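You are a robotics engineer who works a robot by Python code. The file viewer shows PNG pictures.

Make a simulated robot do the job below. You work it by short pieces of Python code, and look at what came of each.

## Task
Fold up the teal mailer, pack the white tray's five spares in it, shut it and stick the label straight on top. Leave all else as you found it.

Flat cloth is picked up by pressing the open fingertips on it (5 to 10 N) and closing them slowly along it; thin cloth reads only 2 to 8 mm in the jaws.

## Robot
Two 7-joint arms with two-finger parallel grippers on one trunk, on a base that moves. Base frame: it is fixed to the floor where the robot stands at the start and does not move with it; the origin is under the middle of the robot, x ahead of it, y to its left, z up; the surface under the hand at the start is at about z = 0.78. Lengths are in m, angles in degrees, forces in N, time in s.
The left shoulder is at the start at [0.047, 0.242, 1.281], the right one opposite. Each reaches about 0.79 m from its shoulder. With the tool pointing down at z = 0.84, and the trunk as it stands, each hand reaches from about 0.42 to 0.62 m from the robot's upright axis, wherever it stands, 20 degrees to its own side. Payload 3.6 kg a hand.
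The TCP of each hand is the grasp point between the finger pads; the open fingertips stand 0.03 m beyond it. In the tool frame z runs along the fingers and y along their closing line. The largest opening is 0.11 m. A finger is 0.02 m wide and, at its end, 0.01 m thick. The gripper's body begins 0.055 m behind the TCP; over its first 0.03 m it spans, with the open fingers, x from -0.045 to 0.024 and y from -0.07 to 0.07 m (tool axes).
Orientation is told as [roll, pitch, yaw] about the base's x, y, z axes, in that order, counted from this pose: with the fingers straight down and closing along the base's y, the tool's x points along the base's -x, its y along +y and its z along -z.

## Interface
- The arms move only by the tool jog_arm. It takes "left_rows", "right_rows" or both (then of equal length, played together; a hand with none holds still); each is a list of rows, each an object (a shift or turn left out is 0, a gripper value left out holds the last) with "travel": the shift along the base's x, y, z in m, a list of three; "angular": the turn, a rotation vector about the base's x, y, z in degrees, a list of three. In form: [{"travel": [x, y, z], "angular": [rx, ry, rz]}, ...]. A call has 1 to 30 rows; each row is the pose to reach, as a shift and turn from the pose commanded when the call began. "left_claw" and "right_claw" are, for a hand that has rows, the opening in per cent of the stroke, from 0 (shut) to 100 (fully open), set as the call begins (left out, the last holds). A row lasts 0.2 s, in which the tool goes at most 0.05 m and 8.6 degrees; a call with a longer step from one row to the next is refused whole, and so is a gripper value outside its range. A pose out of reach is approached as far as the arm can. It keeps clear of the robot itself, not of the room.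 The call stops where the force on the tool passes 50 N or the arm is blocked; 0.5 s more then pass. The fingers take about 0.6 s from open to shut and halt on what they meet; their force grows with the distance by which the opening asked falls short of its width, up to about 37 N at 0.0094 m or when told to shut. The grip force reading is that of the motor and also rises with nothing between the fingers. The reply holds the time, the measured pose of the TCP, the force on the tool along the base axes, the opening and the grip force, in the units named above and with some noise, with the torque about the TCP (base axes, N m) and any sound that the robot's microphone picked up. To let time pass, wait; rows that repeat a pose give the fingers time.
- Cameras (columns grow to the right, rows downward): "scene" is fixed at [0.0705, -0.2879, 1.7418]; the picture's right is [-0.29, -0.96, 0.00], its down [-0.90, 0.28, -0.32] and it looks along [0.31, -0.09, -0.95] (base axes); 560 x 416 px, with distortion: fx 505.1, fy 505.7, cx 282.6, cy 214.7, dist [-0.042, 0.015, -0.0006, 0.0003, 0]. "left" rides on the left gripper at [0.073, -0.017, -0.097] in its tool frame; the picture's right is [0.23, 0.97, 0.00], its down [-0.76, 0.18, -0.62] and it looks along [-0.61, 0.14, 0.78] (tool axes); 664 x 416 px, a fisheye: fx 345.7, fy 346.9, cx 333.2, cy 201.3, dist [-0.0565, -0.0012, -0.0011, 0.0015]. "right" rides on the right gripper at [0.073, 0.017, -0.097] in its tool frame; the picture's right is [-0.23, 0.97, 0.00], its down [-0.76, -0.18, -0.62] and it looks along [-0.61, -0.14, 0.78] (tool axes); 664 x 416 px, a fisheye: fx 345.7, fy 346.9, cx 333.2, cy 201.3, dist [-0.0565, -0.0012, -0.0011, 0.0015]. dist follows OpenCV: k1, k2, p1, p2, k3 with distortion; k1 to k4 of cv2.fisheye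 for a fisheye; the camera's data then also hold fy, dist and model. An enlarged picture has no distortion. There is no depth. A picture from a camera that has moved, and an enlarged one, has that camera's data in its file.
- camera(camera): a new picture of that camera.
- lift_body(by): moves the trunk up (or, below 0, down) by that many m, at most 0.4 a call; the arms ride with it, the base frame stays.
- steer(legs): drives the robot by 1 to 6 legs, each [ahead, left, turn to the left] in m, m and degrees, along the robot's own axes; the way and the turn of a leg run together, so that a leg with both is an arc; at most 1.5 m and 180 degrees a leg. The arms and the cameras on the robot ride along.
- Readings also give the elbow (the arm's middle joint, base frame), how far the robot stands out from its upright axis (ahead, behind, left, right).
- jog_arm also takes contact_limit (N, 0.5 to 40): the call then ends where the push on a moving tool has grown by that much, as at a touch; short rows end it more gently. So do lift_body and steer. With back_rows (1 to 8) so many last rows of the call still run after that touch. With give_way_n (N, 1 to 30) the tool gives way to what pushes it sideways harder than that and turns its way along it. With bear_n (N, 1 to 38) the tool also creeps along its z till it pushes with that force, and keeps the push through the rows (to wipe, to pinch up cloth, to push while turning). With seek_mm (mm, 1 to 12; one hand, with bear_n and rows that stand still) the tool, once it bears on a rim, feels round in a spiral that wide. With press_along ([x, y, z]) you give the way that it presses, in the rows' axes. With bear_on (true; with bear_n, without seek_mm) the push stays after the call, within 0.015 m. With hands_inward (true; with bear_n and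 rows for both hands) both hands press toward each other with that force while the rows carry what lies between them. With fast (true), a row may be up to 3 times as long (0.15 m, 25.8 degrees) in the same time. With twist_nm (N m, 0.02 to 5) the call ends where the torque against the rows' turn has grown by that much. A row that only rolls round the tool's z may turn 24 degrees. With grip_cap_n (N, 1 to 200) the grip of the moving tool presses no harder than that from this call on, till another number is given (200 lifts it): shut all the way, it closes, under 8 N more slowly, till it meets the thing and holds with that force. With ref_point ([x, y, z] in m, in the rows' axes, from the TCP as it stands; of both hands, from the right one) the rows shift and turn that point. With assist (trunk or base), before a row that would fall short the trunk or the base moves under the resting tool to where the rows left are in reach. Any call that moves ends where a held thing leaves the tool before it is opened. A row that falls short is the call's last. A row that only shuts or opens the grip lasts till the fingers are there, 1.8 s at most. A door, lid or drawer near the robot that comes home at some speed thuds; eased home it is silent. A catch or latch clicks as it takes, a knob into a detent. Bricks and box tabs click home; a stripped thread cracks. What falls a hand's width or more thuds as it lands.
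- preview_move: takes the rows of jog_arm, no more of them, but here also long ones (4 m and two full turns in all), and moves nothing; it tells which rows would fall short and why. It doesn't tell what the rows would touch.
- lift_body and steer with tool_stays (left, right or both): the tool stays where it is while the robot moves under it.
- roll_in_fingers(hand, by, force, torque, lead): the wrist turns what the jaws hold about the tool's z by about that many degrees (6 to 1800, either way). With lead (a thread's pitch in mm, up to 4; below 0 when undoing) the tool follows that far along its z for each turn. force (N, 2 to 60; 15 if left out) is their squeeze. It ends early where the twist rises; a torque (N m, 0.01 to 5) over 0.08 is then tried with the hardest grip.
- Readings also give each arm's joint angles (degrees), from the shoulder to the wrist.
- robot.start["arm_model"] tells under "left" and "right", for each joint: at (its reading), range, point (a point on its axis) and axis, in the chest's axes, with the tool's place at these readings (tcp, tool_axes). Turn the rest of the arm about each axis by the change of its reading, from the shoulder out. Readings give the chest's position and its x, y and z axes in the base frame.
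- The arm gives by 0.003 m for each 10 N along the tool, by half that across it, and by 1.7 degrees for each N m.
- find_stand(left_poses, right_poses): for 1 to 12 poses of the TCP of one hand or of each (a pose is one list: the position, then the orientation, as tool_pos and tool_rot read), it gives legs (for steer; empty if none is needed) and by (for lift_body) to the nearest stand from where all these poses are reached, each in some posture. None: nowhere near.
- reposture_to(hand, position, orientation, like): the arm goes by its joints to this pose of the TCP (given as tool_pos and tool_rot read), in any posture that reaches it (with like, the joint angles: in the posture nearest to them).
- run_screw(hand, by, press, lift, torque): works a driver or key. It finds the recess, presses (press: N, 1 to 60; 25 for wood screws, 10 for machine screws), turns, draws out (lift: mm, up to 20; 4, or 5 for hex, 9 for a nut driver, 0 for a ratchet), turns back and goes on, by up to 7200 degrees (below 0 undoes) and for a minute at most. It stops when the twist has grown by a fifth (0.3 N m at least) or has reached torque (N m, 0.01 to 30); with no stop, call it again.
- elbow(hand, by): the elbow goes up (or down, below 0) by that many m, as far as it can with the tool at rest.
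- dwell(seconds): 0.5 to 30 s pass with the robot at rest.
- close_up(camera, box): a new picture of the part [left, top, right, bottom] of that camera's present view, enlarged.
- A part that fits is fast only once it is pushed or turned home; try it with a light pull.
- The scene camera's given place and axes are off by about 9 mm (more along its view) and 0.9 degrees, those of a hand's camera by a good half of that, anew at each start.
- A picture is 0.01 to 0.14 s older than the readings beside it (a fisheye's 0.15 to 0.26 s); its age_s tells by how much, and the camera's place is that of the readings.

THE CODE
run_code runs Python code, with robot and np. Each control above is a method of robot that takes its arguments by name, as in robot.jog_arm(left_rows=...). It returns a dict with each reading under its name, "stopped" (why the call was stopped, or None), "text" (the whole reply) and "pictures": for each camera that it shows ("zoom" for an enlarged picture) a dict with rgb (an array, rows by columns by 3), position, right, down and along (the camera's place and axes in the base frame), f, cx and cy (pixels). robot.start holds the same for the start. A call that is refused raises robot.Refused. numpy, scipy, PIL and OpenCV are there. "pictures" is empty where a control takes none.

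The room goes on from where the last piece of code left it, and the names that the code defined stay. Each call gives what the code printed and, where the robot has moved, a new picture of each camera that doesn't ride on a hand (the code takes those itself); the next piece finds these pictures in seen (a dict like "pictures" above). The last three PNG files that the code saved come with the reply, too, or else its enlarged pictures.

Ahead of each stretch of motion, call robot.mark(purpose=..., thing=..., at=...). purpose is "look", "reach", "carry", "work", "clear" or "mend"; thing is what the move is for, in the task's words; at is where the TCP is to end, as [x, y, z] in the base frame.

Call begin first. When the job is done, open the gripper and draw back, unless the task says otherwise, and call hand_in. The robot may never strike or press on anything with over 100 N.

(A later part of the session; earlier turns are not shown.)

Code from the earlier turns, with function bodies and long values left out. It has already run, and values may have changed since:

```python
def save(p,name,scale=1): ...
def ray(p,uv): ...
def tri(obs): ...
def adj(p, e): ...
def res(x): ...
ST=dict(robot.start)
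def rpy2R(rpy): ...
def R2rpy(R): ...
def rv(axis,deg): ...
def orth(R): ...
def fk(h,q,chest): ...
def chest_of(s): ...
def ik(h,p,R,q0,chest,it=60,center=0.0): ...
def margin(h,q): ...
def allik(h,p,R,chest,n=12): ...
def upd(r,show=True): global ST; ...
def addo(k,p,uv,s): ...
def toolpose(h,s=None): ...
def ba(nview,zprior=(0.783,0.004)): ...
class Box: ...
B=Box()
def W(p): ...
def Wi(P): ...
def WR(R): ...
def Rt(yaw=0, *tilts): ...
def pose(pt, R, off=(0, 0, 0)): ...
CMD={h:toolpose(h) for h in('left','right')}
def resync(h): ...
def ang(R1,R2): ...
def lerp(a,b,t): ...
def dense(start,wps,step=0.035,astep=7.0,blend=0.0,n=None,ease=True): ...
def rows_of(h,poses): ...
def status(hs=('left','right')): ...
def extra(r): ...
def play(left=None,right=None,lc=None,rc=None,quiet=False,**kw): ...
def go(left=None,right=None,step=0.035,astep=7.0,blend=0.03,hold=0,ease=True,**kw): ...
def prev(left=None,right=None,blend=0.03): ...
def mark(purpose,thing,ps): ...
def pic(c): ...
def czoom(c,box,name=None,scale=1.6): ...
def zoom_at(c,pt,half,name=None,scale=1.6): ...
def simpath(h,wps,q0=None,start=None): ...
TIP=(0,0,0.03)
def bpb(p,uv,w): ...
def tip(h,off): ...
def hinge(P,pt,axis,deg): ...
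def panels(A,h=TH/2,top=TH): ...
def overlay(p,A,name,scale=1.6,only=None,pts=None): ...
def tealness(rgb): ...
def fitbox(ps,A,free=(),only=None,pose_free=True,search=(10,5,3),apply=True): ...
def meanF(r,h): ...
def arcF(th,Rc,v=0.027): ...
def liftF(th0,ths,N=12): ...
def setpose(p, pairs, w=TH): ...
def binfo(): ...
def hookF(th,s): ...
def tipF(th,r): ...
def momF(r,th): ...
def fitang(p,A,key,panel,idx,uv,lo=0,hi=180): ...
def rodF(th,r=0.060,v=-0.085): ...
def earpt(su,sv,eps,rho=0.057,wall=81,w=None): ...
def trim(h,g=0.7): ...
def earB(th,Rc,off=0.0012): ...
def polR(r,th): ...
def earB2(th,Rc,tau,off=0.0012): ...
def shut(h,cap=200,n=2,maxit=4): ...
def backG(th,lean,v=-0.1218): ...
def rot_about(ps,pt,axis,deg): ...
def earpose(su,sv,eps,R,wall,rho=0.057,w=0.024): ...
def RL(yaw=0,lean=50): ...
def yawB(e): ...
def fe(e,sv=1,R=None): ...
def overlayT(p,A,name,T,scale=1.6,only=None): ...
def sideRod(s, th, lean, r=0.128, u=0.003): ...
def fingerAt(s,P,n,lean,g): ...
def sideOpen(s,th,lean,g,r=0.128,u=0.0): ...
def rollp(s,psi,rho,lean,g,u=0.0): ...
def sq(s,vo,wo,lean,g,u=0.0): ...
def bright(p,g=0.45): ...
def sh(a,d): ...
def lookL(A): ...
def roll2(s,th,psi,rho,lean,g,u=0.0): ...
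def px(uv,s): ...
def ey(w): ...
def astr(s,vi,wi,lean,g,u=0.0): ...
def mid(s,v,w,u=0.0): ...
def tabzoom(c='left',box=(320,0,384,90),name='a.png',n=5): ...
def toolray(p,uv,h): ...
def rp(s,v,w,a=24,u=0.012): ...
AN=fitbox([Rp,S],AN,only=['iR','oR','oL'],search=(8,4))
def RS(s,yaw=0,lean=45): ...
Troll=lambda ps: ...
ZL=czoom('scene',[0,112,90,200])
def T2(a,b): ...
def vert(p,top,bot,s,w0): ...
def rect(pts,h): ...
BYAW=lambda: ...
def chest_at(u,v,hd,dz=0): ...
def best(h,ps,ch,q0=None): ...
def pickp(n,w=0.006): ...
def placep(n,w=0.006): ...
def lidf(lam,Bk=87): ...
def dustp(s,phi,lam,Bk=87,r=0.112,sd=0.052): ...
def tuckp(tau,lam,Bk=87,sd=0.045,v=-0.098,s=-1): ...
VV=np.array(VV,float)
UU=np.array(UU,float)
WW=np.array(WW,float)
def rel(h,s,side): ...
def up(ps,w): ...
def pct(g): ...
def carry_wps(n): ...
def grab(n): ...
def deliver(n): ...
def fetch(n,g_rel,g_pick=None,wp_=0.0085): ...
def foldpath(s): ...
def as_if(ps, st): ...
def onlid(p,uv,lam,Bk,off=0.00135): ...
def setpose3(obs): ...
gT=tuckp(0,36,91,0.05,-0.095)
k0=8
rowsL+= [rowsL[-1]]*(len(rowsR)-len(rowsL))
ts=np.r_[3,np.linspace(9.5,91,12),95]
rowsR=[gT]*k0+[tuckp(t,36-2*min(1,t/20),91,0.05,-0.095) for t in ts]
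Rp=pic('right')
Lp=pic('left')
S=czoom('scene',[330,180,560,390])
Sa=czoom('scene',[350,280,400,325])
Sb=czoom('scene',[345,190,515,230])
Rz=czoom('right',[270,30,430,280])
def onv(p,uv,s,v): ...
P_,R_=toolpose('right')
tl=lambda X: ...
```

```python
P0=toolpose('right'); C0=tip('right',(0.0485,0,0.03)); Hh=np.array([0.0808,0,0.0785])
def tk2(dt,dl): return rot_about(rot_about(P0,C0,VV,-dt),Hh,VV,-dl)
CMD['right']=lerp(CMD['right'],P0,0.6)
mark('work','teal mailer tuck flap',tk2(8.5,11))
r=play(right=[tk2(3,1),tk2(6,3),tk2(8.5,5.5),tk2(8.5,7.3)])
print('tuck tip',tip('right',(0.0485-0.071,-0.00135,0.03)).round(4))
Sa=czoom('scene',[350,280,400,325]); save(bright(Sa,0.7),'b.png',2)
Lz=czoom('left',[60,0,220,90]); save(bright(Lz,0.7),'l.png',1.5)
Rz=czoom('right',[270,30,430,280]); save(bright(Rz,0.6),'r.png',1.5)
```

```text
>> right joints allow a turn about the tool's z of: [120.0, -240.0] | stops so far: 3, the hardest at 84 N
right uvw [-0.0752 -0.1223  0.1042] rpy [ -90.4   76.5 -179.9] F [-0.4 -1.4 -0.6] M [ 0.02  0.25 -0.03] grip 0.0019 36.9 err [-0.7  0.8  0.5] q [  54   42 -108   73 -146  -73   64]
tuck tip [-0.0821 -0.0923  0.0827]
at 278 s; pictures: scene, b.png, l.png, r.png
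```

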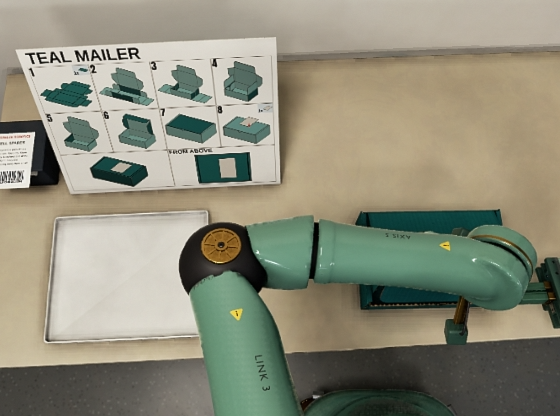

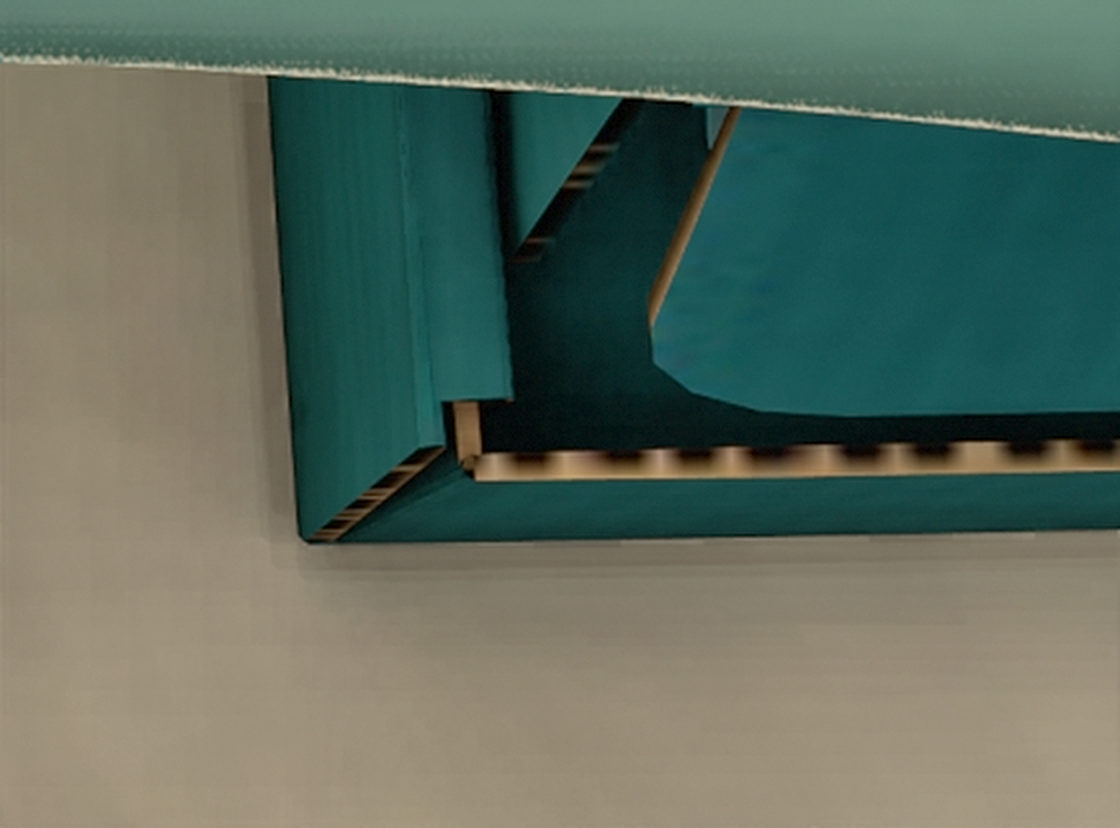

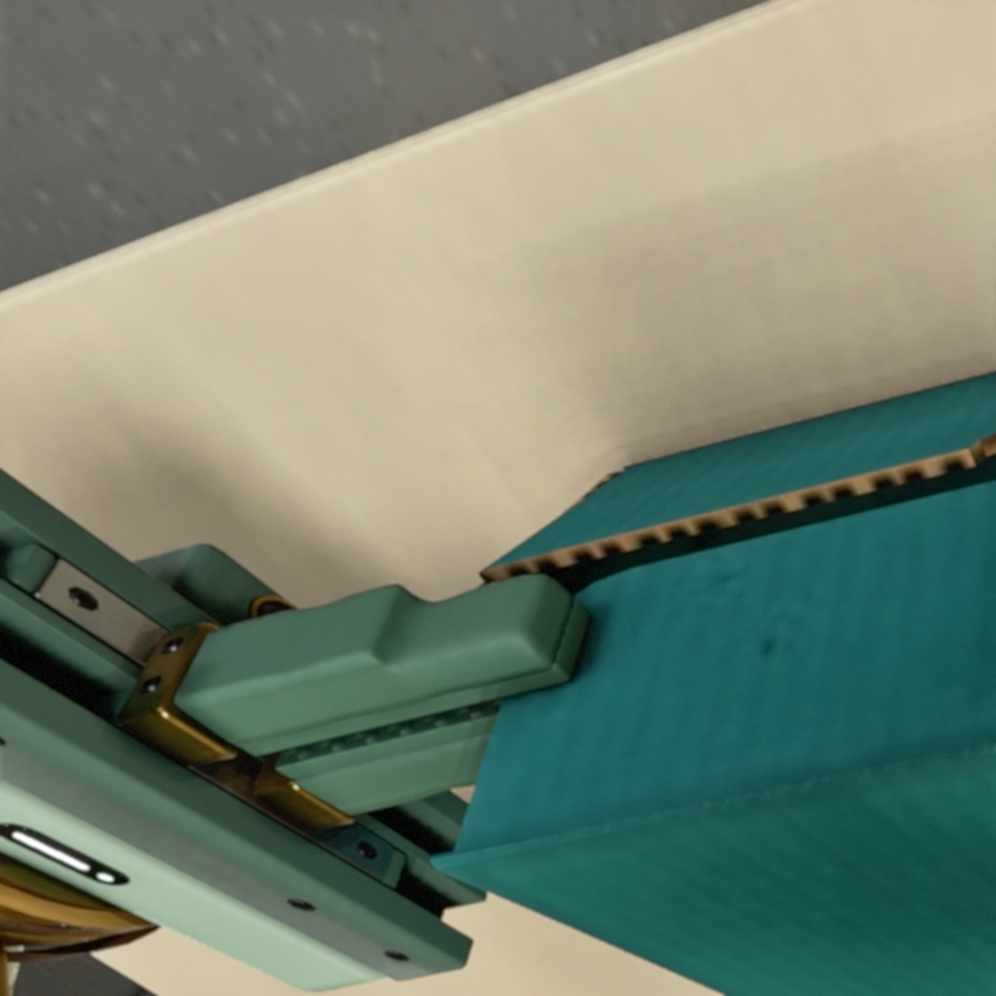

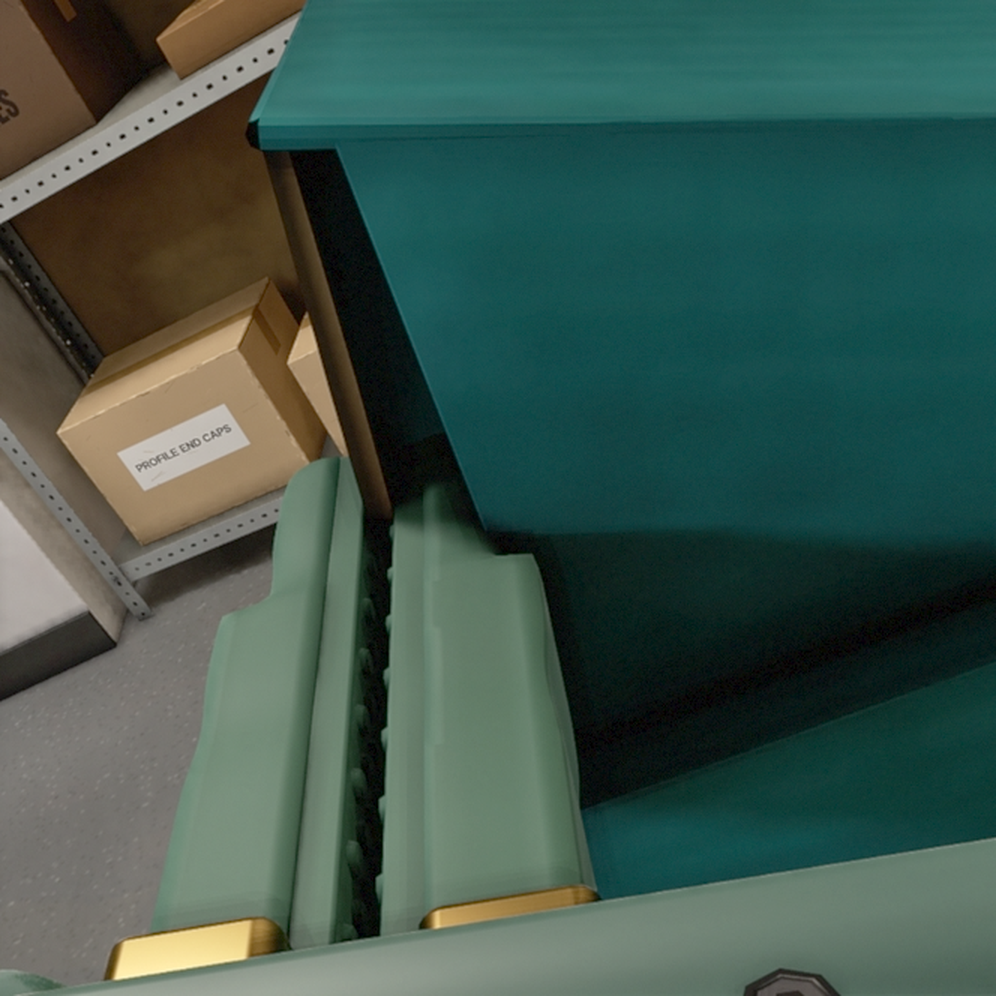

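```python
RLp=Rt(-20,(VV,-8))
FT=np.array([[x,y,0.03] for x in(-.0095,.0095) for y in(-.009,.009)])
def onlidp(lam,r,v,gap=0.0,R=None,H=None):
    R=RLp if R is None else R; H=Hh if H is None else H
    l=np.radians(lam); e=np.array([-np.cos(l),0,np.sin(l)]); nn=np.array([np.sin(l),0,np.cos(l)])
    k=FT[np.argmin((FT@R.T)@nn)]
    return pose(H+r*e+(0.00135+gap)*nn+v*VV,R,k)
a=tk2(8.5,11.0); Cn=Wi(a[0]+a[1]@np.array([0.0485,0,0.03])); lam=np.degrees(np.arcsin((Cn[2]-0.0785)/0.1612)); print(Cn,lam)
hv=onlidp(lam,0.138,0.03,0.003)
mark('work','teal mailer lid',hv)
Rr_=dense(CMD['right'],[a],n=3,ease=False); Lr=dense(CMD['left'],[hv],n=5)
r=play(left=Lr,right=Rr_,lc=0)
print('tuck tip',tip('right',(0.0485-0.071,-0.00135,0.03)).round(4))
Sa=czoom('scene',[350,280,400,325]); save(bright(Sa,0.7),'b.png',2)
Rp=pic('right'); save(bright(Rp),'r.png',1.6)
Lp=pic('left'); save(bright(Lp),'l.png',1.6)
```

```text
[-0.06791896 -0.09315228  0.14140776] 22.969847225579638
  >> left joints allow a turn about the tool's z of: [270.0, -70.0] | right joints allow a turn about the tool's z of: [120.0, -240.0] | stops so far: 3, the hardest at 84 N
left uvw [-0.0388  0.0356  0.1669] rpy [  2.8  -7.7 -20.3] F [ 0.5 -0.3  0.6] M [ 0.03 -0.    0.02] grip 0.0 28.7 err [-1.9  0.4 -0.8] q [  73   20  -93  106   92 -104  102]
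right uvw [-0.0765 -0.1226  0.0927] rpy [ -90.4   79.9 -179.9] F [-0.3 -1.5  3.6] M [-0.02  0.24  0.  ] grip 0.0019 37.2 err [-0.6  0.6 -0.9] q [  52   41 -108   71 -146  -75   61]
tuck tip [-0.0821 -0.0926  0.0708]
at 280 s; pictures: scene, b.png, r.png, l.png
```

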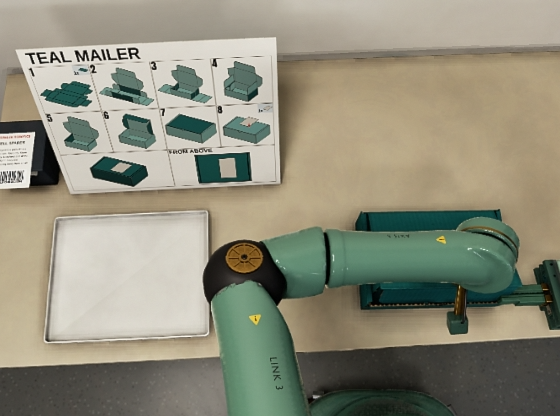

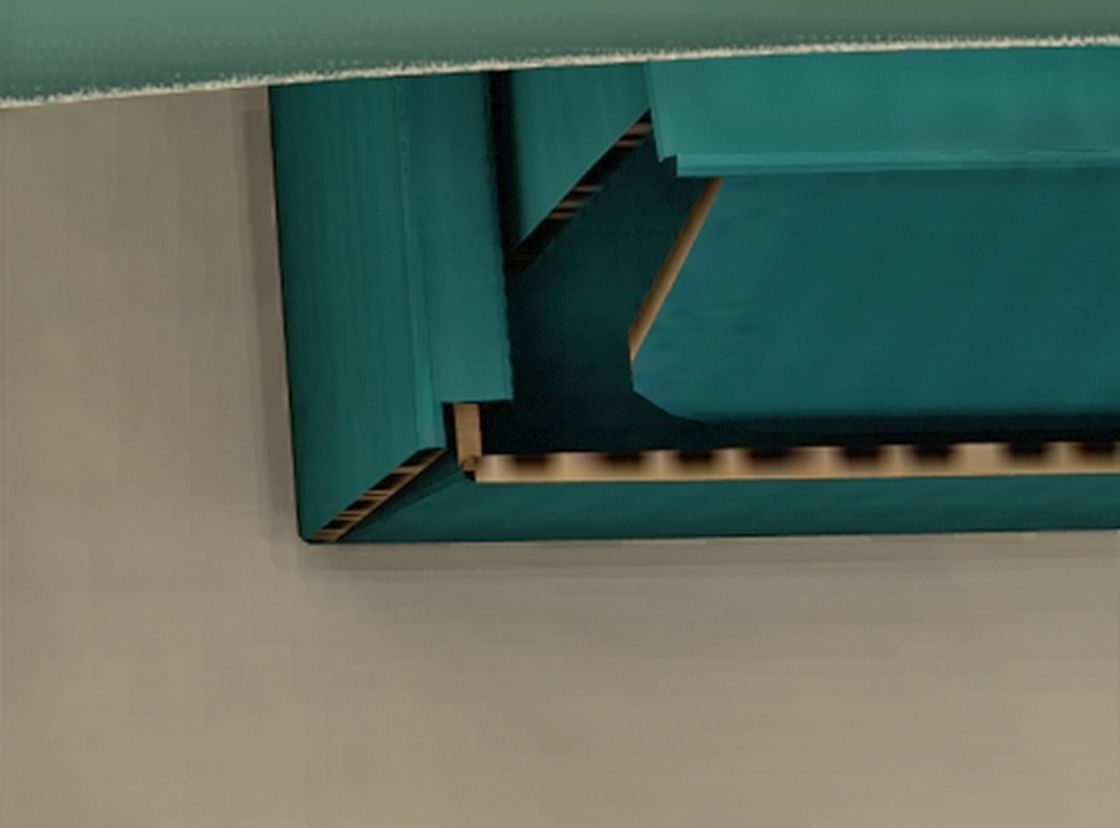

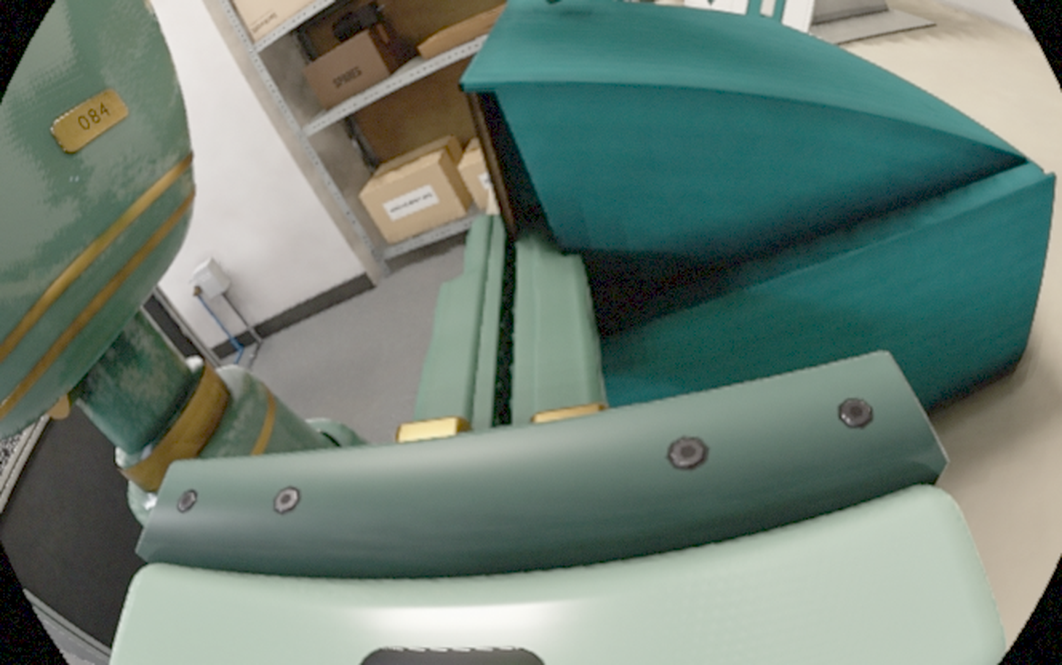

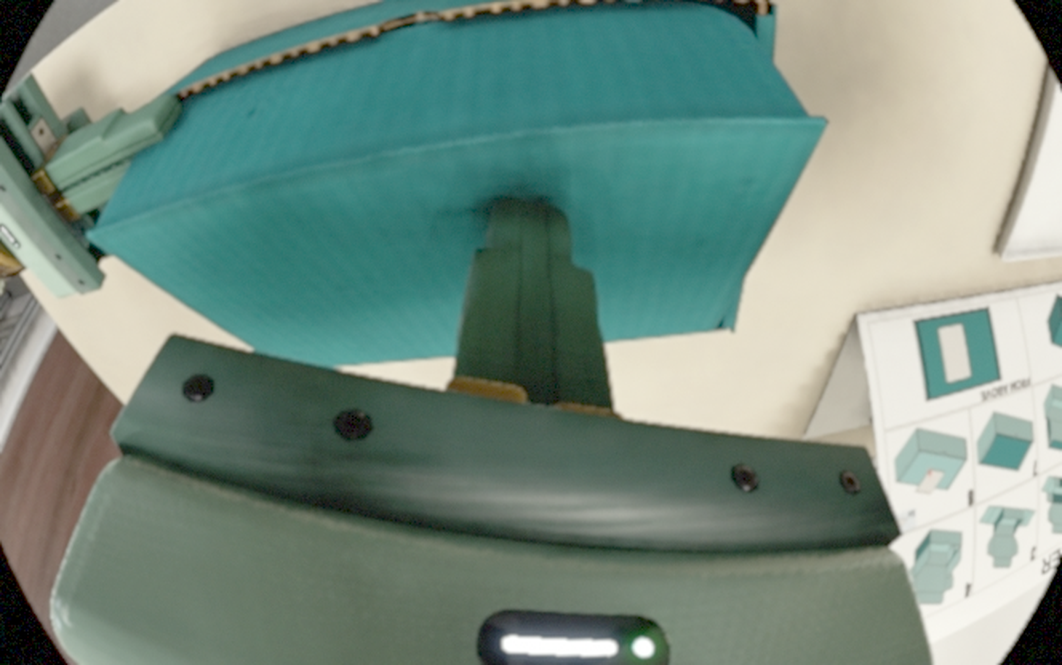

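```python
c=sh(CMD['right'],(0,0,0.0015))
mark('clear','teal mailer tuck flap',sh(c,(-0.003,-0.06,0.01)))
r=play(right=[c])
rows=[sh(c,d) for d in((-0.0022,0,0),(-0.0025,-0.002,0),(-0.0025,-0.012,0.0003),(-0.0025,-0.028,0.001),(-0.0025,-0.046,0.004),(-0.0025,-0.058,0.008))]
r=play(right=rows,rc=pct(0.0068)); status(['left'])
Sa=czoom('scene',[350,280,400,325]); save(bright(Sa,0.7),'b.png',2)
Rp=pic('right'); save(bright(Rp),'r.png',1.6)
Lp=pic('left'); save(bright(Lp),'l.png',1.6)
```

```text
>> right joints allow a turn about the tool's z of: [120.0, -240.0] | stops so far: 3, the hardest at 84 N
right uvw [-0.0769 -0.1226  0.0932] rpy [ -90.3   80.  -179.9] F [0.6 0.6 1.1] M [-0.08  0.25 -0.04] grip 0.0019 36.5 err [-1.   0.5 -1.9] q [  53   41 -108   71 -146  -74   61]
  >> right joints allow a turn about the tool's z of: [120.0, -240.0] | stops so far: 3, the hardest at 84 N
right uvw [-0.0786 -0.1825  0.1021] rpy [ -89.9   80.6 -179.6] F [-0.4 -0.2 -0.2] M [-0.01  0.05 -0.02] grip 0.0075 0.2 err [-0.3 -1.4 -1. ] q [  53   46 -108   69 -145  -84   65]
left uvw [-0.0388  0.0356  0.167 ] rpy [  2.8  -7.7 -20.3] F [ 0.2 -0.1 -0.5] M [-0.02 -0.04  0.02] grip 0.0 28.7 err [-1.9  0.4 -0.7] q [  73   20  -93  106   92 -104  102]
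at 282 s; pictures: scene, b.png, r.png, l.png
```

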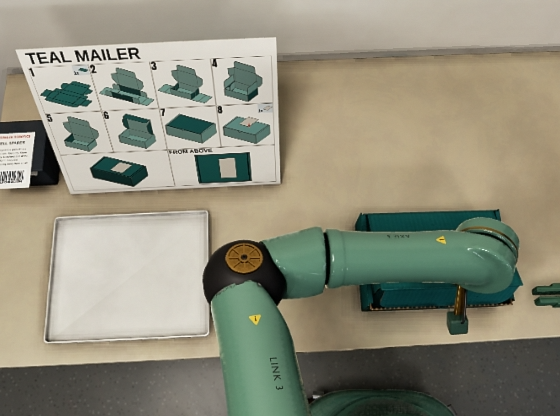

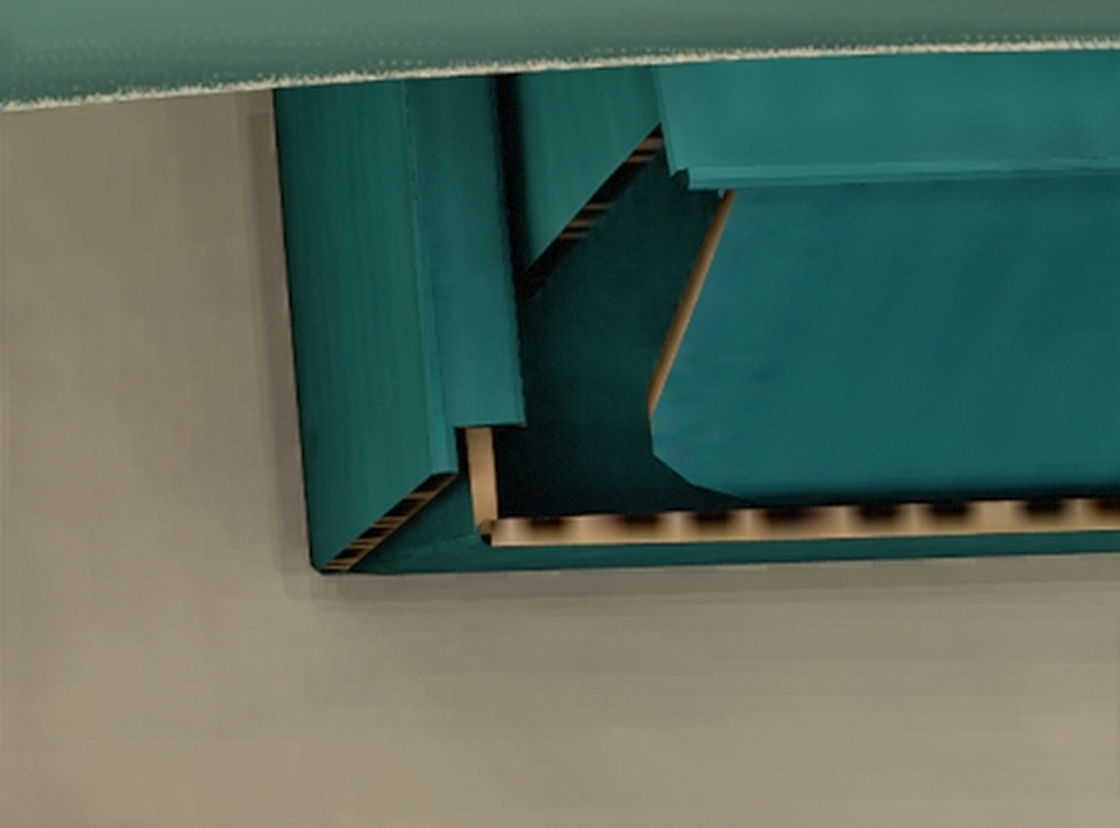

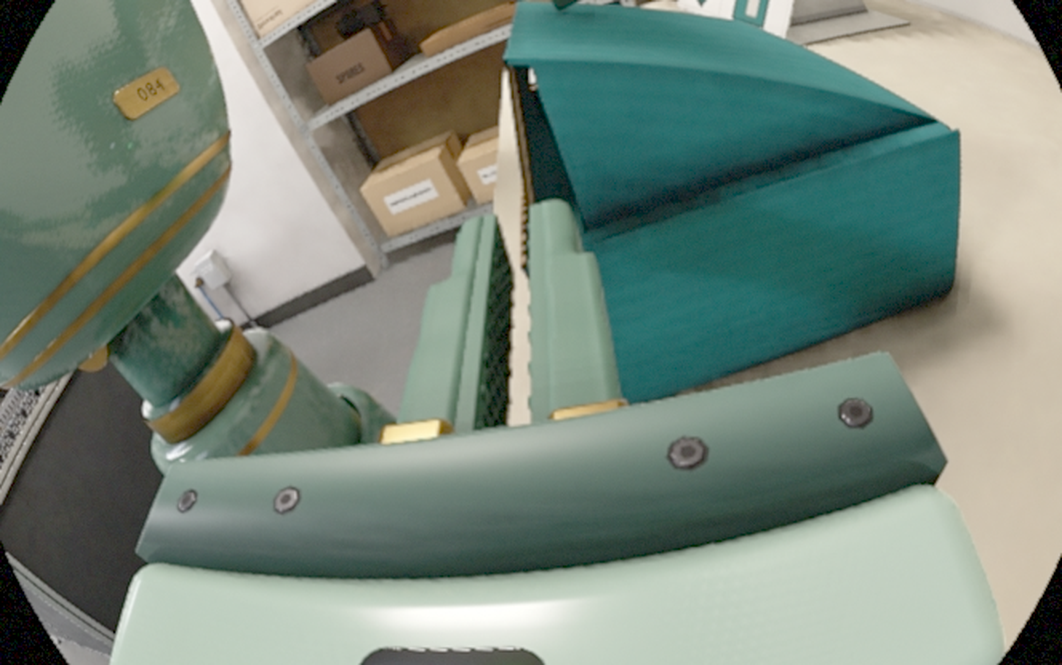

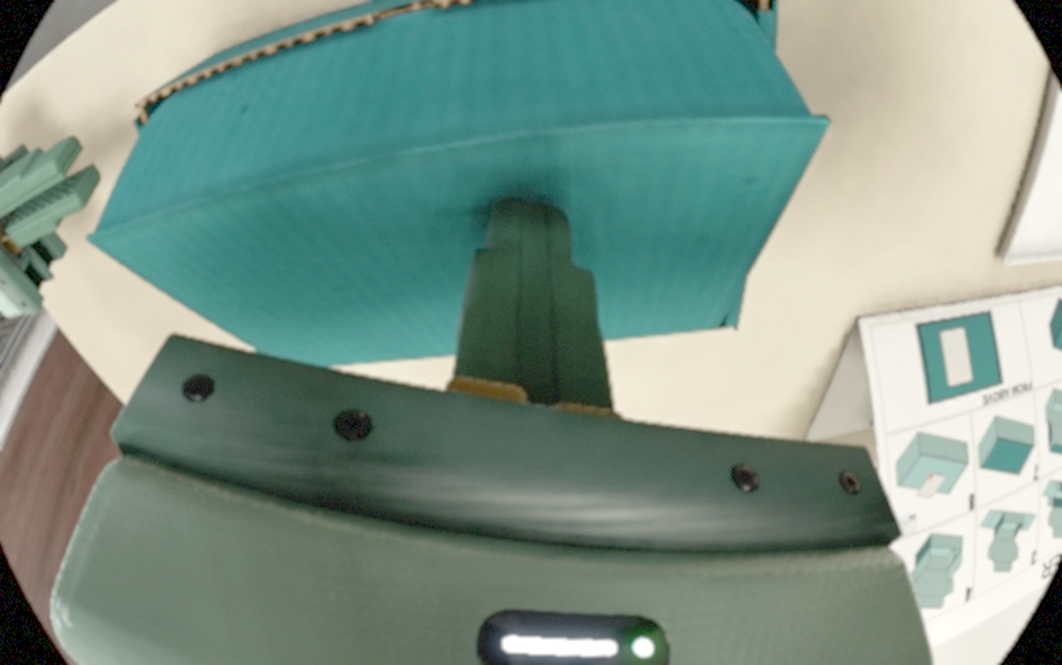

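```python
Hh=np.array([0.080,0,0.0785])
parkR=pose((-0.03,-0.16,0.14),Rt(-90,(UU,45)),TIP)
simpath('right',[parkR])
Lr=[onlidp(l,0.138,0.03) for l in (21.5,18.5,15.5,12.5,9.5,6.5,4,2)]
Rr_=dense(CMD['right'],[parkR],n=8)
mark('work','teal mailer lid',onlidp(0,0.138,0.03))
r=play(left=Lr,right=Rr_,rc=0)
if not r['stopped'] and ST['left_force'][2]<10:
    r=play(left=[onlidp(l,0.138,0.03) for l in (0.5,-1,-2.5,-3.5)],contact_limit=5)
print(tip('left',TIP).round(4))
AN.update(tuck=90,lid=89,Bk=91,F=86)
Rp=pic('right'); save(bright(Rp),'r.png',1.6)
Lp=pic('left'); save(bright(Lp),'l.png',1.6)
Sa=czoom('scene',[350,280,400,325]); save(bright(Sa,0.7),'b.png',2)
```

```text
right end q [ 108.   41. -147.  102. -164.  -30.   63.] worst err 0.0544 min margin 0 elbow [-0.16 -0.43  0.53]
  >> right hand out of reach, approached as far as the arm can: row 7 (row 7: joint 3, 5 at its end (1 is at the shoulder); short by 0.005 m and 3.0 degrees) | left joints allow a turn about the tool's z of: [270.0, -70.0] | right joints allow a turn about the tool's z of: [110.0, -230.0] | stops so far: 3, the hardest at 84 N
left uvw [-0.0502  0.0347  0.1207] rpy [  2.7  -7.7 -20.4] F [-0.7 -0.8  2.7] M [-0.05  0.06 -0.01] grip 0.0 29.0 err [-0.1 -0.5  4.7] q [  67   19  -95  104   84 -100  101]
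right uvw [-0.0357 -0.1802  0.1528] rpy [ -1.7  51.3 -91.5] F [-1.  -0.5  0. ] M [0.04 0.02 0.02] grip 0.0001 28.4 err [-5.7  1.  -8.4] q [ 101   45 -146   98 -165  -36   62]
  >> left joints allow a turn about the tool's z of: [270.0, -70.0] | stops so far: 3, the hardest at 84 N
left uvw [-0.0504  0.034   0.1067] rpy [  2.7  -7.7 -20.3] F [-0.8 -0.7  4.3] M [-0.01  0.04  0.01] grip 0.0 28.8 err [-0.3 -1.2  3.9] q [ 66  19 -95 102  82 -98  99]
[-0.0462  0.0339  0.077 ]
at 285 s; pictures: scene, r.png, l.png, b.png
```

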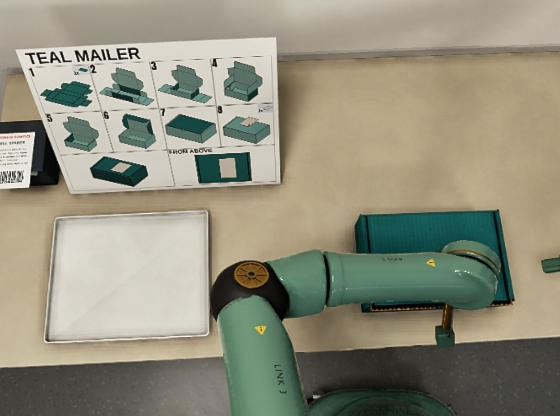

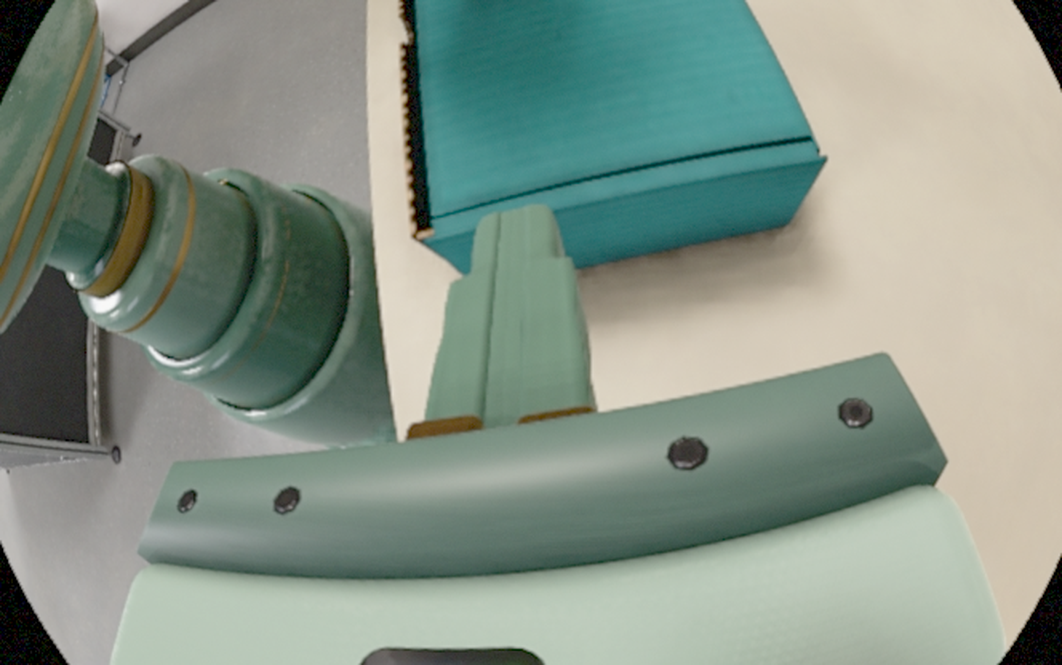

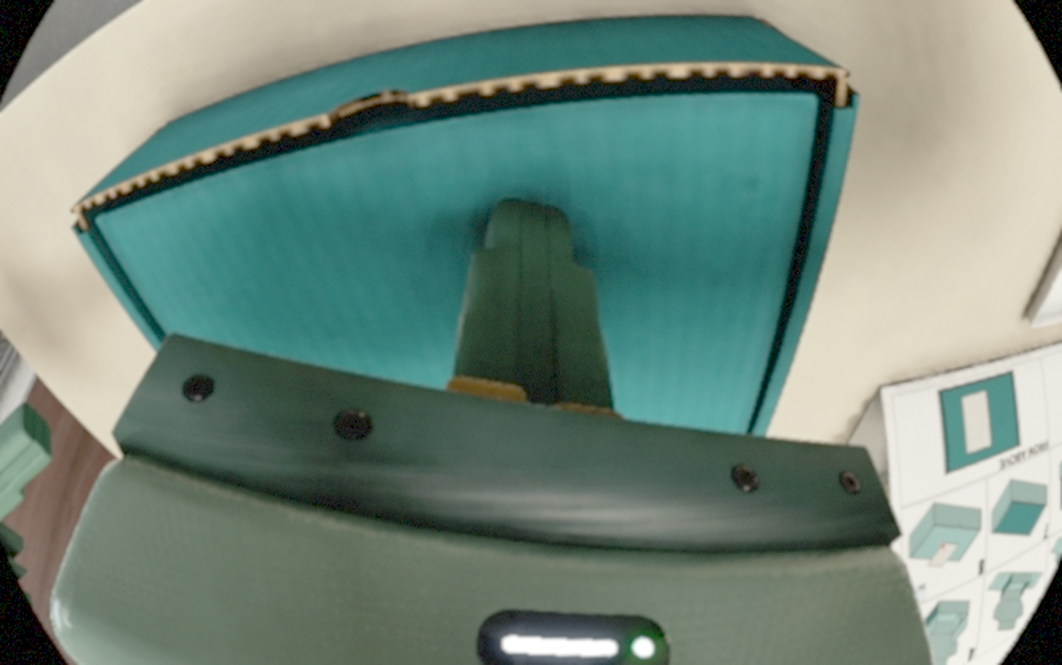

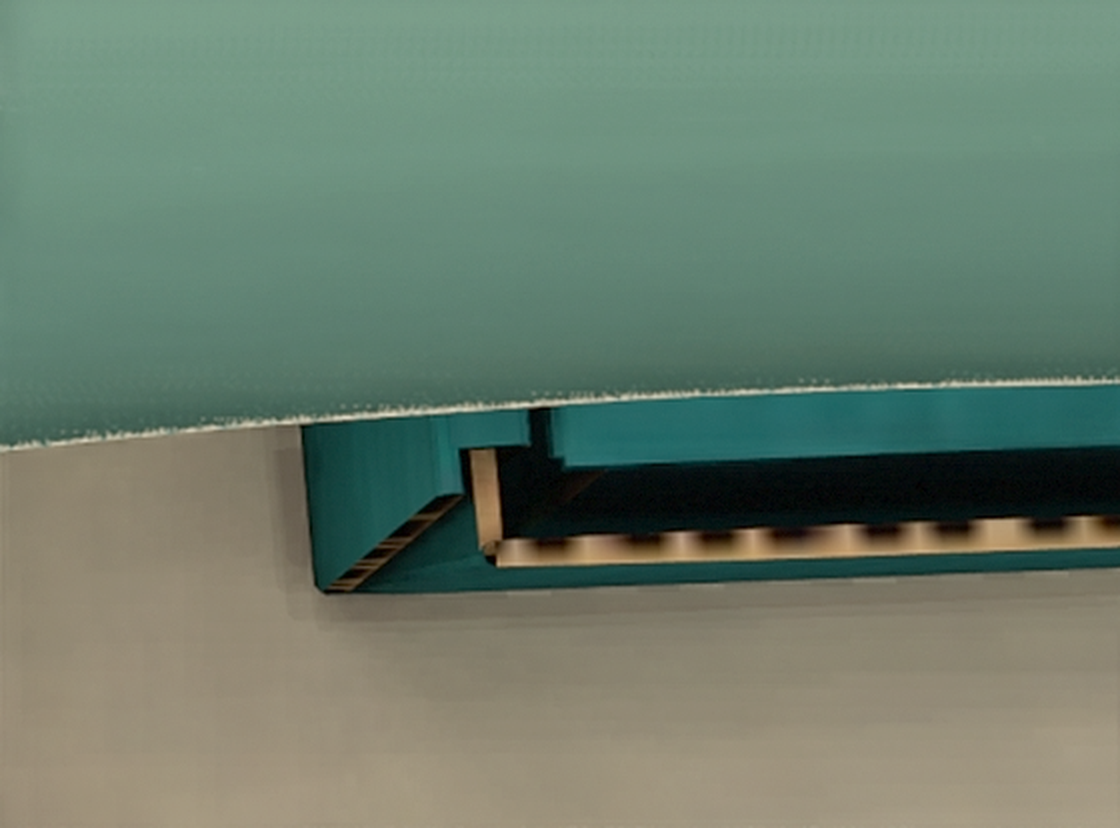

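```python
LC=[bpb(ZL,px(q,2.2),0.078) for q in ((73,228),(485,209),(425,778),(-8,799))]
print([c.round(4) for c in LC]); print('bar',[bpb(ZL,px(q,2.2),0.076).round(4) for q in((440,657),(505,655),(510,613))])
LN=(LC[2]+LC[3])/2; LF=(LC[0]+LC[1])/2; lyaw=np.degrees(np.arctan2(*(LF-LN)[[1,0]])); print(LN,LF,lyaw,np.linalg.norm(LF-LN))
def RH(cam,yaw=0,pitch=0): return Rt(-90*cam,(VV,-90+pitch),(WW,yaw))   # cam=+1: camera to the left
for cam in(1,-1):
    for st in [(-0.38,0.25,0),(-0.38,0.32,0),(-0.38,0.40,0),(-0.40,0.36,-8)]:
        ch=chest_at(*st); print('pick cam',cam,st,[best('left',pose(LN+np.array([du,0,0]),RH(cam,lyaw),TIP),ch) for du in(0.018,-0.06)])
    for st in [(-0.47,-0.05,0),(-0.5,-0.05,0),(-0.47,-0.12,0),(-0.45,-0.1,15),(-0.5,0.02,-10)]:
        ch=chest_at(*st); print('place cam',cam,st,best('left',pose((-0.04,-0.022,0.092),RH(cam,0,8),TIP),ch),'right',best('right',pose((0.04,-0.022,0.08),Rt(0,(UU,25),(VV,-10)),TIP),ch))
```

```text
[array([0.2557, 0.8237, 0.078 ]), array([0.2583, 0.7472, 0.078 ]), array([0.1437, 0.7425, 0.078 ]), array([0.141 , 0.8199, 0.078 ])]
bar [array([0.1682, 0.7441, 0.076 ]), array([0.1684, 0.7323, 0.076 ]), array([0.1767, 0.7326, 0.076 ])]
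[0.14236403 0.78121841 0.078     ] [0.25700339 0.78547326 0.078     ] 2.1255623998185187 0.11471829597842033
pick cam 1 (-0.38, 0.25, 0) [(41, array([ 29.,  49., -69.,  43., -91., -60., 114.])), (59, array([   8.,   56.,  -50.,   61.,   54.,   61., -106.]))]
pick cam 1 (-0.38, 0.32, 0) [(56, array([  22.,   49.,  -61.,   60.,   66.,   55., -116.])), (70, array([  6.,  56., -53.,  74., -82., -61.,  90.]))]
pick cam 1 (-0.38, 0.4, 0) [(63, array([ 12.,  40., -41.,  71., -91., -45.,  74.])), (61, array([ -2.,  45., -38.,  83., -87., -52.,  72.]))]
pick cam 1 (-0.4, 0.36, -8) [(66, array([  7.,  49., -40.,  68., -86., -53.,  84.])), (64, array([  2.,  59., -55.,  80., -67., -73.,  86.]))]
place cam 1 (-0.47, -0.05, 0) (28, array([ -1.,   5., -51.,  90., -70., -59.,  19.])) right (37, array([ 60.,  14., -79.,  73.,  82., -66.,  71.]))
place cam 1 (-0.5, -0.05, 0) (32, array([ 10.,   9., -60.,  86., -58., -68.,  24.])) right (32, array([ 57.,   9., -69.,  62.,  82., -70.,  62.]))
place cam 1 (-0.47, -0.12, 0) (44, array([  3.,  21., -57.,  98., -59., -66.,  25.])) right (24, array([  75.,    1., -106.,   61., -109.,   47., -132.]))
place cam 1 (-0.45, -0.1, 15) (38, array([ 19.,  15., -79.,  90., -50., -70.,  27.])) right (51, array([ 56.,  28., -78.,  90.,  72., -66.,  92.]))
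place cam 1 (-0.5, 0.02, -10) (29, array([ 16.,   6., -67.,  82., -46., -87.,  33.])) right (22, array([ 52.,  -1., -51.,  53.,  76., -81.,  46.]))
pick cam -1 (-0.38, 0.25, 0) [(41, array([ 28.,  48., -66.,  43., -93., -59., -66.])), (59, array([ 22.,  60., -77.,  61., -74., -72., -72.]))]
pick cam -1 (-0.38, 0.32, 0) [(58, array([ 19.,  47., -52.,  60.,  61.,  51.,  66.])), (67, array([  1.,  52., -42.,  74., -91., -56., -91.]))]
pick cam -1 (-0.38, 0.4, 0) [(69, array([  26.,   47.,  -70.,   71.,  -67.,  -61., -102.])), (61, array([ 13.,  53., -64.,  83.,  75.,  69.,  38.]))]
pick cam -1 (-0.4, 0.36, -8) [(66, array([  3.,  45., -29.,  68.,  59.,  46.,  60.])), (64, array([ 11.,  61., -69.,  80., -59., -79., -91.]))]
place cam -1 (-0.47, -0.05, 0) (38, array([  33.,   15.,  -96.,   90.,  -23., -103., -132.])) right (36, array([  78.,   13., -108.,   73., -108.,   44., -132.]))
place cam -1 (-0.5, -0.05, 0) (35, array([ 18.,  12., -71.,  86.,  89.,  78., -14.])) right (29, array([  75.,   10., -103.,   62., -104.,   48., -143.]))
place cam -1 (-0.47, -0.12, 0) (43, array([  33.,   27.,  -97.,   98.,  -25., -101., -129.])) right (24, array([  75.,    1., -105.,   61., -109.,   47., -132.]))
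place cam -1 (-0.45, -0.1, 15) (37, array([  38.,   14., -103.,   90.,  -27.,  -92., -135.])) right (36, array([ 31.,  13., -38.,  90.,  62., -92.,  78.]))
place cam -1 (-0.5, 0.02, -10) (33, array([  31.,   10.,  -88.,   82.,  -20., -107., -131.])) right (25, array([ 56.,   2., -61.,  53.,  83., -76.,  47.]))
at 285 s; pictures: none, as the robot has not moved
```

```python
def simp(h,wps,q0,start,ch,show=True):
    q=np.array(q0,float); worst=0; mm=999
    for p,R in dense(start,wps,0.03,8):
        q,e,P=ik(h,p,R,q,ch,it=25,center=0.15); worst=max(worst,e); mm=min(mm,margin(h,q))
    if show: print(h,q.round(0),'err %.4f margin %.0f end %.0f'%(worst,mm,margin(h,q)),'elbow',Wi(P[3]).round(2))
    return q,worst,mm
def ride(ps,ch_a,ch_b):
    R=ch_b[1]@ch_a[1].T; return (ch_b[0]+R@(ps[0]-ch_a[0]),R@ps[1])
chN=chest_of(ST); chP=chest_at(-0.38,0.30,0); 
wL=[up(CMD['left'],0.12),pose((-0.02,0.2,0.16),Rt(-55,(VV,-35)),TIP),pose((0.0,0.43,0.16),RH(1,0,8),TIP)]
q,_,_=simp('left',wL,ST['left_joint angles'],CMD['left'],chN)
st=ride(wL[-1],chN,chP); print(Wi(st[0]).round(3))
pk=pose(LN+np.array([0.018,0,0]),RH(1,lyaw),TIP)
q,_,_=simp('left',[sh(pk,(-0.06,0,0)),pk,sh(pk,(-0.14,-0.03,0.07))],q,st,chP)
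for stn in[(-0.47,-0.08,5),(-0.46,-0.1,12)]:
    chQ=chest_at(*stn); st=ride(sh(pk,(-0.14,-0.03,0.07)),chP,chQ); print(stn,Wi(st[0]).round(3))
    simp('left',[pose((-0.04,-0.022,0.13),RH(1,0,8),TIP),pose((-0.04,-0.022,0.092),RH(1,0,8),TIP),pose((-0.09,-0.022,0.095),RH(1,0,8),TIP)],q,st,chQ)
    stR=ride(toolpose('right'),chN,chQ); print('right rides to',Wi(stR[0]).round(3))
    for tilt,yw in((50,-30),(45,-45),(40,-60),(35,-50)):
        Rr=Rt(-90,(UU,tilt),(WW,yw)); print(tilt,yw,end=' ')
        simp('right',[pose((0.045,-0.022,0.11),Rr,TIP),pose((0.045,-0.022,0.085),Rr,TIP),pose((-0.045,-0.022,0.085),Rr,TIP)],ST['right_joint angles'],stR,chQ)
```

```text
left [ 22.  80. -79. 111. -50. -70.  72.] err 0.0000 margin 8 end 33 elbow [-0.34  0.55  0.42]
[0.01  0.729 0.171]
left [  2.  74. -61. 100. -62. -77.  84.] err 0.0000 margin 37 end 44 elbow [-0.33  0.83  0.39]
(-0.47, -0.08, 5) [-0.14   0.401  0.148]
left [  5.  16. -68.  97. -58. -74.  26.] err 0.0000 margin 31 end 39 elbow [-0.44  0.23  0.2 ]
right rides to [-0.054 -0.226  0.159]
50 -30 right [  29.   27.  -62.  103. -164.   48.   -4.] err 0.0071 margin 0 end 0 elbow [-0.26 -0.42  0.24]
45 -45 right [  87.   12. -135.  110. -164.   59.   94.] err 0.1628 margin 0 end 0 elbow [-0.1  -0.33  0.44]
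40 -60 right [ 100.  -11. -147.  106. -164.   60.  125.] err 0.0644 margin 0 end 0 elbow [-0.11 -0.22  0.51]
35 -50 right [  86.   12. -127.  105. -164.   58.   80.] err 0.0388 margin 0 end 0 elbow [-0.1  -0.33  0.44]
(-0.46, -0.1, 12) [-0.191  0.417  0.148]
left [  7.  17. -71.  97. -59. -67.  24.] err 0.0000 margin 31 end 40 elbow [-0.46  0.21  0.2 ]
right rides to [-0.029 -0.194  0.159]
50 -30 right [  18.   27.  -52.  109. -164.   54.   -5.] err 0.0548 margin 0 end 0 elbow [-0.26 -0.43  0.23]
45 -45 right [ 101.   -8. -147.  114. -164.   65.  130.] err 0.1636 margin 0 end 0 elbow [-0.08 -0.21  0.51]
40 -60 right [ 101.  -11. -147.  110. -164.   65.  129.] err 0.0634 margin 0 end 0 elbow [-0.09 -0.19  0.51]
35 -50 right [  94.    7. -139.  109. -164.   60.  100.] err 0.0590 margin 0 end 0 elbow [-0.06 -0.28  0.48]
at 285 s; pictures: none, as the robot has not moved
```

```python
CMD['right']=toolpose('right'); q0=ST['right_joint angles']
chQ=chest_at(-0.47,-0.08,5); stR=ride(CMD['right'],chN,chQ)
for tilt,yw in((60,0),(60,-15),(62,-30)):
    Rr=Rt(-90,(UU,tilt),(WW,yw)); print(tilt,yw,end=' ')
    simp('right',[pose((0.045,-0.022,0.11),Rr,TIP),pose((0.045,-0.022,0.085),Rr,TIP),pose((-0.045,-0.022,0.085),Rr,TIP)],q0,stR,chQ)
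wR=[pose((-0.0,-0.19,0.15),Rt(-90,(UU,72),(WW,-35)),TIP),pose((0.03,-0.19,0.16),Rt(120,(VV,-62),(WW,12)),TIP),pose((0.0,-0.17,0.16),Rt(70,(VV,-15)),TIP)]
q=q0; st=CMD['right']
for w in wR: q,_,_=simp('right',[w],q,st,chN); print('   turn',round(ang(st[1],w[1]))); st=w
stR=ride(st,chN,chQ)
for Rr in (Rt(70,(VV,-15)),Rt(90,(UU,15)),Rt(90)):
    simp('right',[pose((0.045,-0.022,0.11),Rr,TIP),pose((0.045,-0.022,0.08),Rr,TIP),pose((-0.045,-0.022,0.08),Rr,TIP)],q,stR,chQ)
```

```text
60 0 right [  81.   22. -133.   84. -129.  -24.   30.] err 0.0024 margin 0 end 14 elbow [-0.11 -0.39  0.41]
60 -15 right [  48.   34.  -87.   94. -118.   14.  -22.] err 0.0027 margin 0 end 46 elbow [-0.2  -0.45  0.31]
62 -30 right [  11.   20.  -43.  101. -151.   37.  -32.] err 0.0028 margin 0 end 13 elbow [-0.34 -0.4   0.21]
right [  66.   66. -111.  105. -124.  -26.   15.] err 0.0023 margin 0 end 36 elbow [-0.27 -0.51  0.42]
   turn 41
right [ 29.  55. -65. 125.   0. -61. -27.] err 0.0000 margin 19 end 19 elbow [-0.31 -0.47  0.32]
   turn 86
right [  52.   40.  -63.  117.   85. -115.   31.] err 0.0000 margin 17 end 27 elbow [-0.2  -0.42  0.33]
   turn 75
right [  59.    7.  -86.   88.   73. -105.   49.] err 0.0000 margin 26 end 30 elbow [-0.15 -0.31  0.32]
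right [ 55.  14. -76.  86.  84. -90.   8.] err 0.0000 margin 29 end 37 elbow [-0.16 -0.35  0.31]
right [  62.    5.  -84.   76.   91. -103.   18.] err 0.0000 margin 19 end 28 elbow [-0.14 -0.29  0.34]
at 285 s; pictures: none, as the robot has not moved
```

```python
wR=[pose((-0.0,-0.18,0.15),Rt(-90,(UU,68),(WW,-45)),TIP),pose((0.02,-0.17,0.16),Rt(180,(VV,-55),(WW,5)),TIP),pose((0.01,-0.15,0.16),Rt(180,(VV,-12)),TIP)]
q=q0; st=CMD['right']
for w in wR: q,_,_=simp('right',[w],q,st,chN); print('   turn',round(ang(st[1],w[1]))); st=w
stR=ride(st,chN,chQ); print(Wi(stR[0]).round(3),Wi(ride(st,chN,chP)[0]).round(3))
for Rr in (Rt(180,(VV,-5)),Rt(180)):
    simp('right',[pose((0.045,-0.022,0.11),Rr,TIP),pose((0.045,-0.022,0.08),Rr,TIP),pose((-0.045,-0.022,0.08),Rr,TIP)],q,stR,chQ)
wL=[up(CMD['left'],0.125),pose((-0.01,0.2,0.165),Rt(-55,(VV,-35)),TIP),pose((0.02,0.43,0.16),RH(1,0,8),TIP)]
n=max(len(dense(CMD['left'],wL,0.04,7.8,0.03)),len(dense(CMD['right'],wR,0.04,7.8,0.02))); print(n)
Lr=dense(CMD['left'],wL,0.04,7.8,0.03,n=n); Rr_=dense(CMD['right'],wR,0.04,7.8,0.02,n=n)
print(robot.preview_move(left_rows=rows_of('left',Lr),right_rows=rows_of('right',Rr_))['text'][:500])
o=clearance('right',Rr_,0.0,AN,show=False); print(min(o)); o=clearance('left',Lr[1:],0.03,AN,show=False); print(min(o))
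print([Wi(p+R@np.array(TIP)).round(3).tolist() for p,R in Lr[:5]])
```

```text
right [ 40.  67. -80. 114. -67. -10. -53.] err 0.0029 margin 0 end 30 elbow [-0.31 -0.51  0.38]
   turn 48
right [ 42.  50. -78. 127.  16. -84. -76.] err 0.0000 margin 16 end 17 elbow [-0.26 -0.45  0.32]
   turn 42
right [  65.   38.  -77.  111.   90. -107.  -78.] err 0.0000 margin 16 end 33 elbow [-0.17 -0.41  0.37]
   turn 43
[-0.018 -0.191  0.196] [0.061 0.15  0.196]
right [  62.    6.  -86.   81.   85. -102.  -68.] err 0.0000 margin 22 end 29 elbow [-0.14 -0.3   0.34]
right [  62.    5.  -84.   76.   91. -103.  -72.] err 0.0000 margin 19 end 28 elbow [-0.14 -0.29  0.34]
18
right hand would fall short: row 10, 11, 12, 13, 14, 15, 16, 17, 18 (row 10: joint 5 at its end (1 is at the shoulder); short by 0.004 m and 4.0 degrees; another posture of the arm reaches the last pose; with assist the robot looks for a place from which the rows are in reach)
(np.float64(0.059243515393096635), 'f-', 'oR')
(np.float64(0.03766125387793698), 'f-', 'lid')
[[-0.046, 0.035, 0.09], [-0.044, 0.043, 0.12], [-0.039, 0.068, 0.132], [-0.034, 0.092, 0.138], [-0.028, 0.116, 0.144]]
at 285 s; pictures: scene
```

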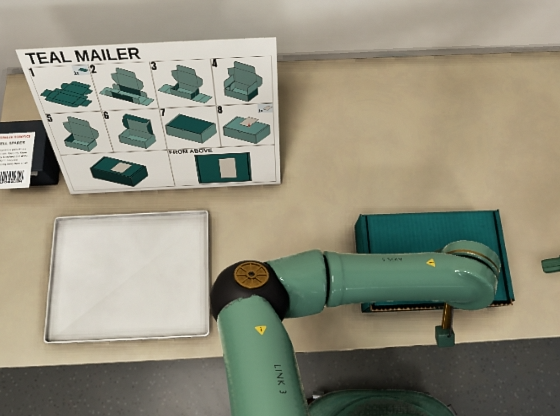

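```python
for t1,t2 in((74,62),(80,68),(86,75)):
    wR=[pose((-0.01,-0.175,0.145),Rt(-90,(UU,t1),(WW,-35)),TIP),pose((0.02,-0.17,0.15),Rt(180,(VV,-t2),(WW,8)),TIP),pose((0.01,-0.15,0.16),Rt(180,(VV,-12)),TIP)]
    n=max(len(dense(CMD['left'],wL,0.04,7.8,0.03)),len(dense(CMD['right'],wR,0.04,7.8,0.01)))
    Lr=dense(CMD['left'],wL,0.04,7.8,0.03,n=n); Rr_=dense(CMD['right'],wR,0.04,7.8,0.01,n=n)
    t=robot.preview_move(left_rows=rows_of('left',Lr),right_rows=rows_of('right',Rr_))['text']; print(t1,t2,n,t[:200],min(clearance('right',Rr_,0.0,AN,show=False)))
    if t.startswith('every'): break
```

```text
74 62 19 every row is in reach (np.float64(0.058848651596045215), 'f-', 'oR')
at 285 s; pictures: scene
```

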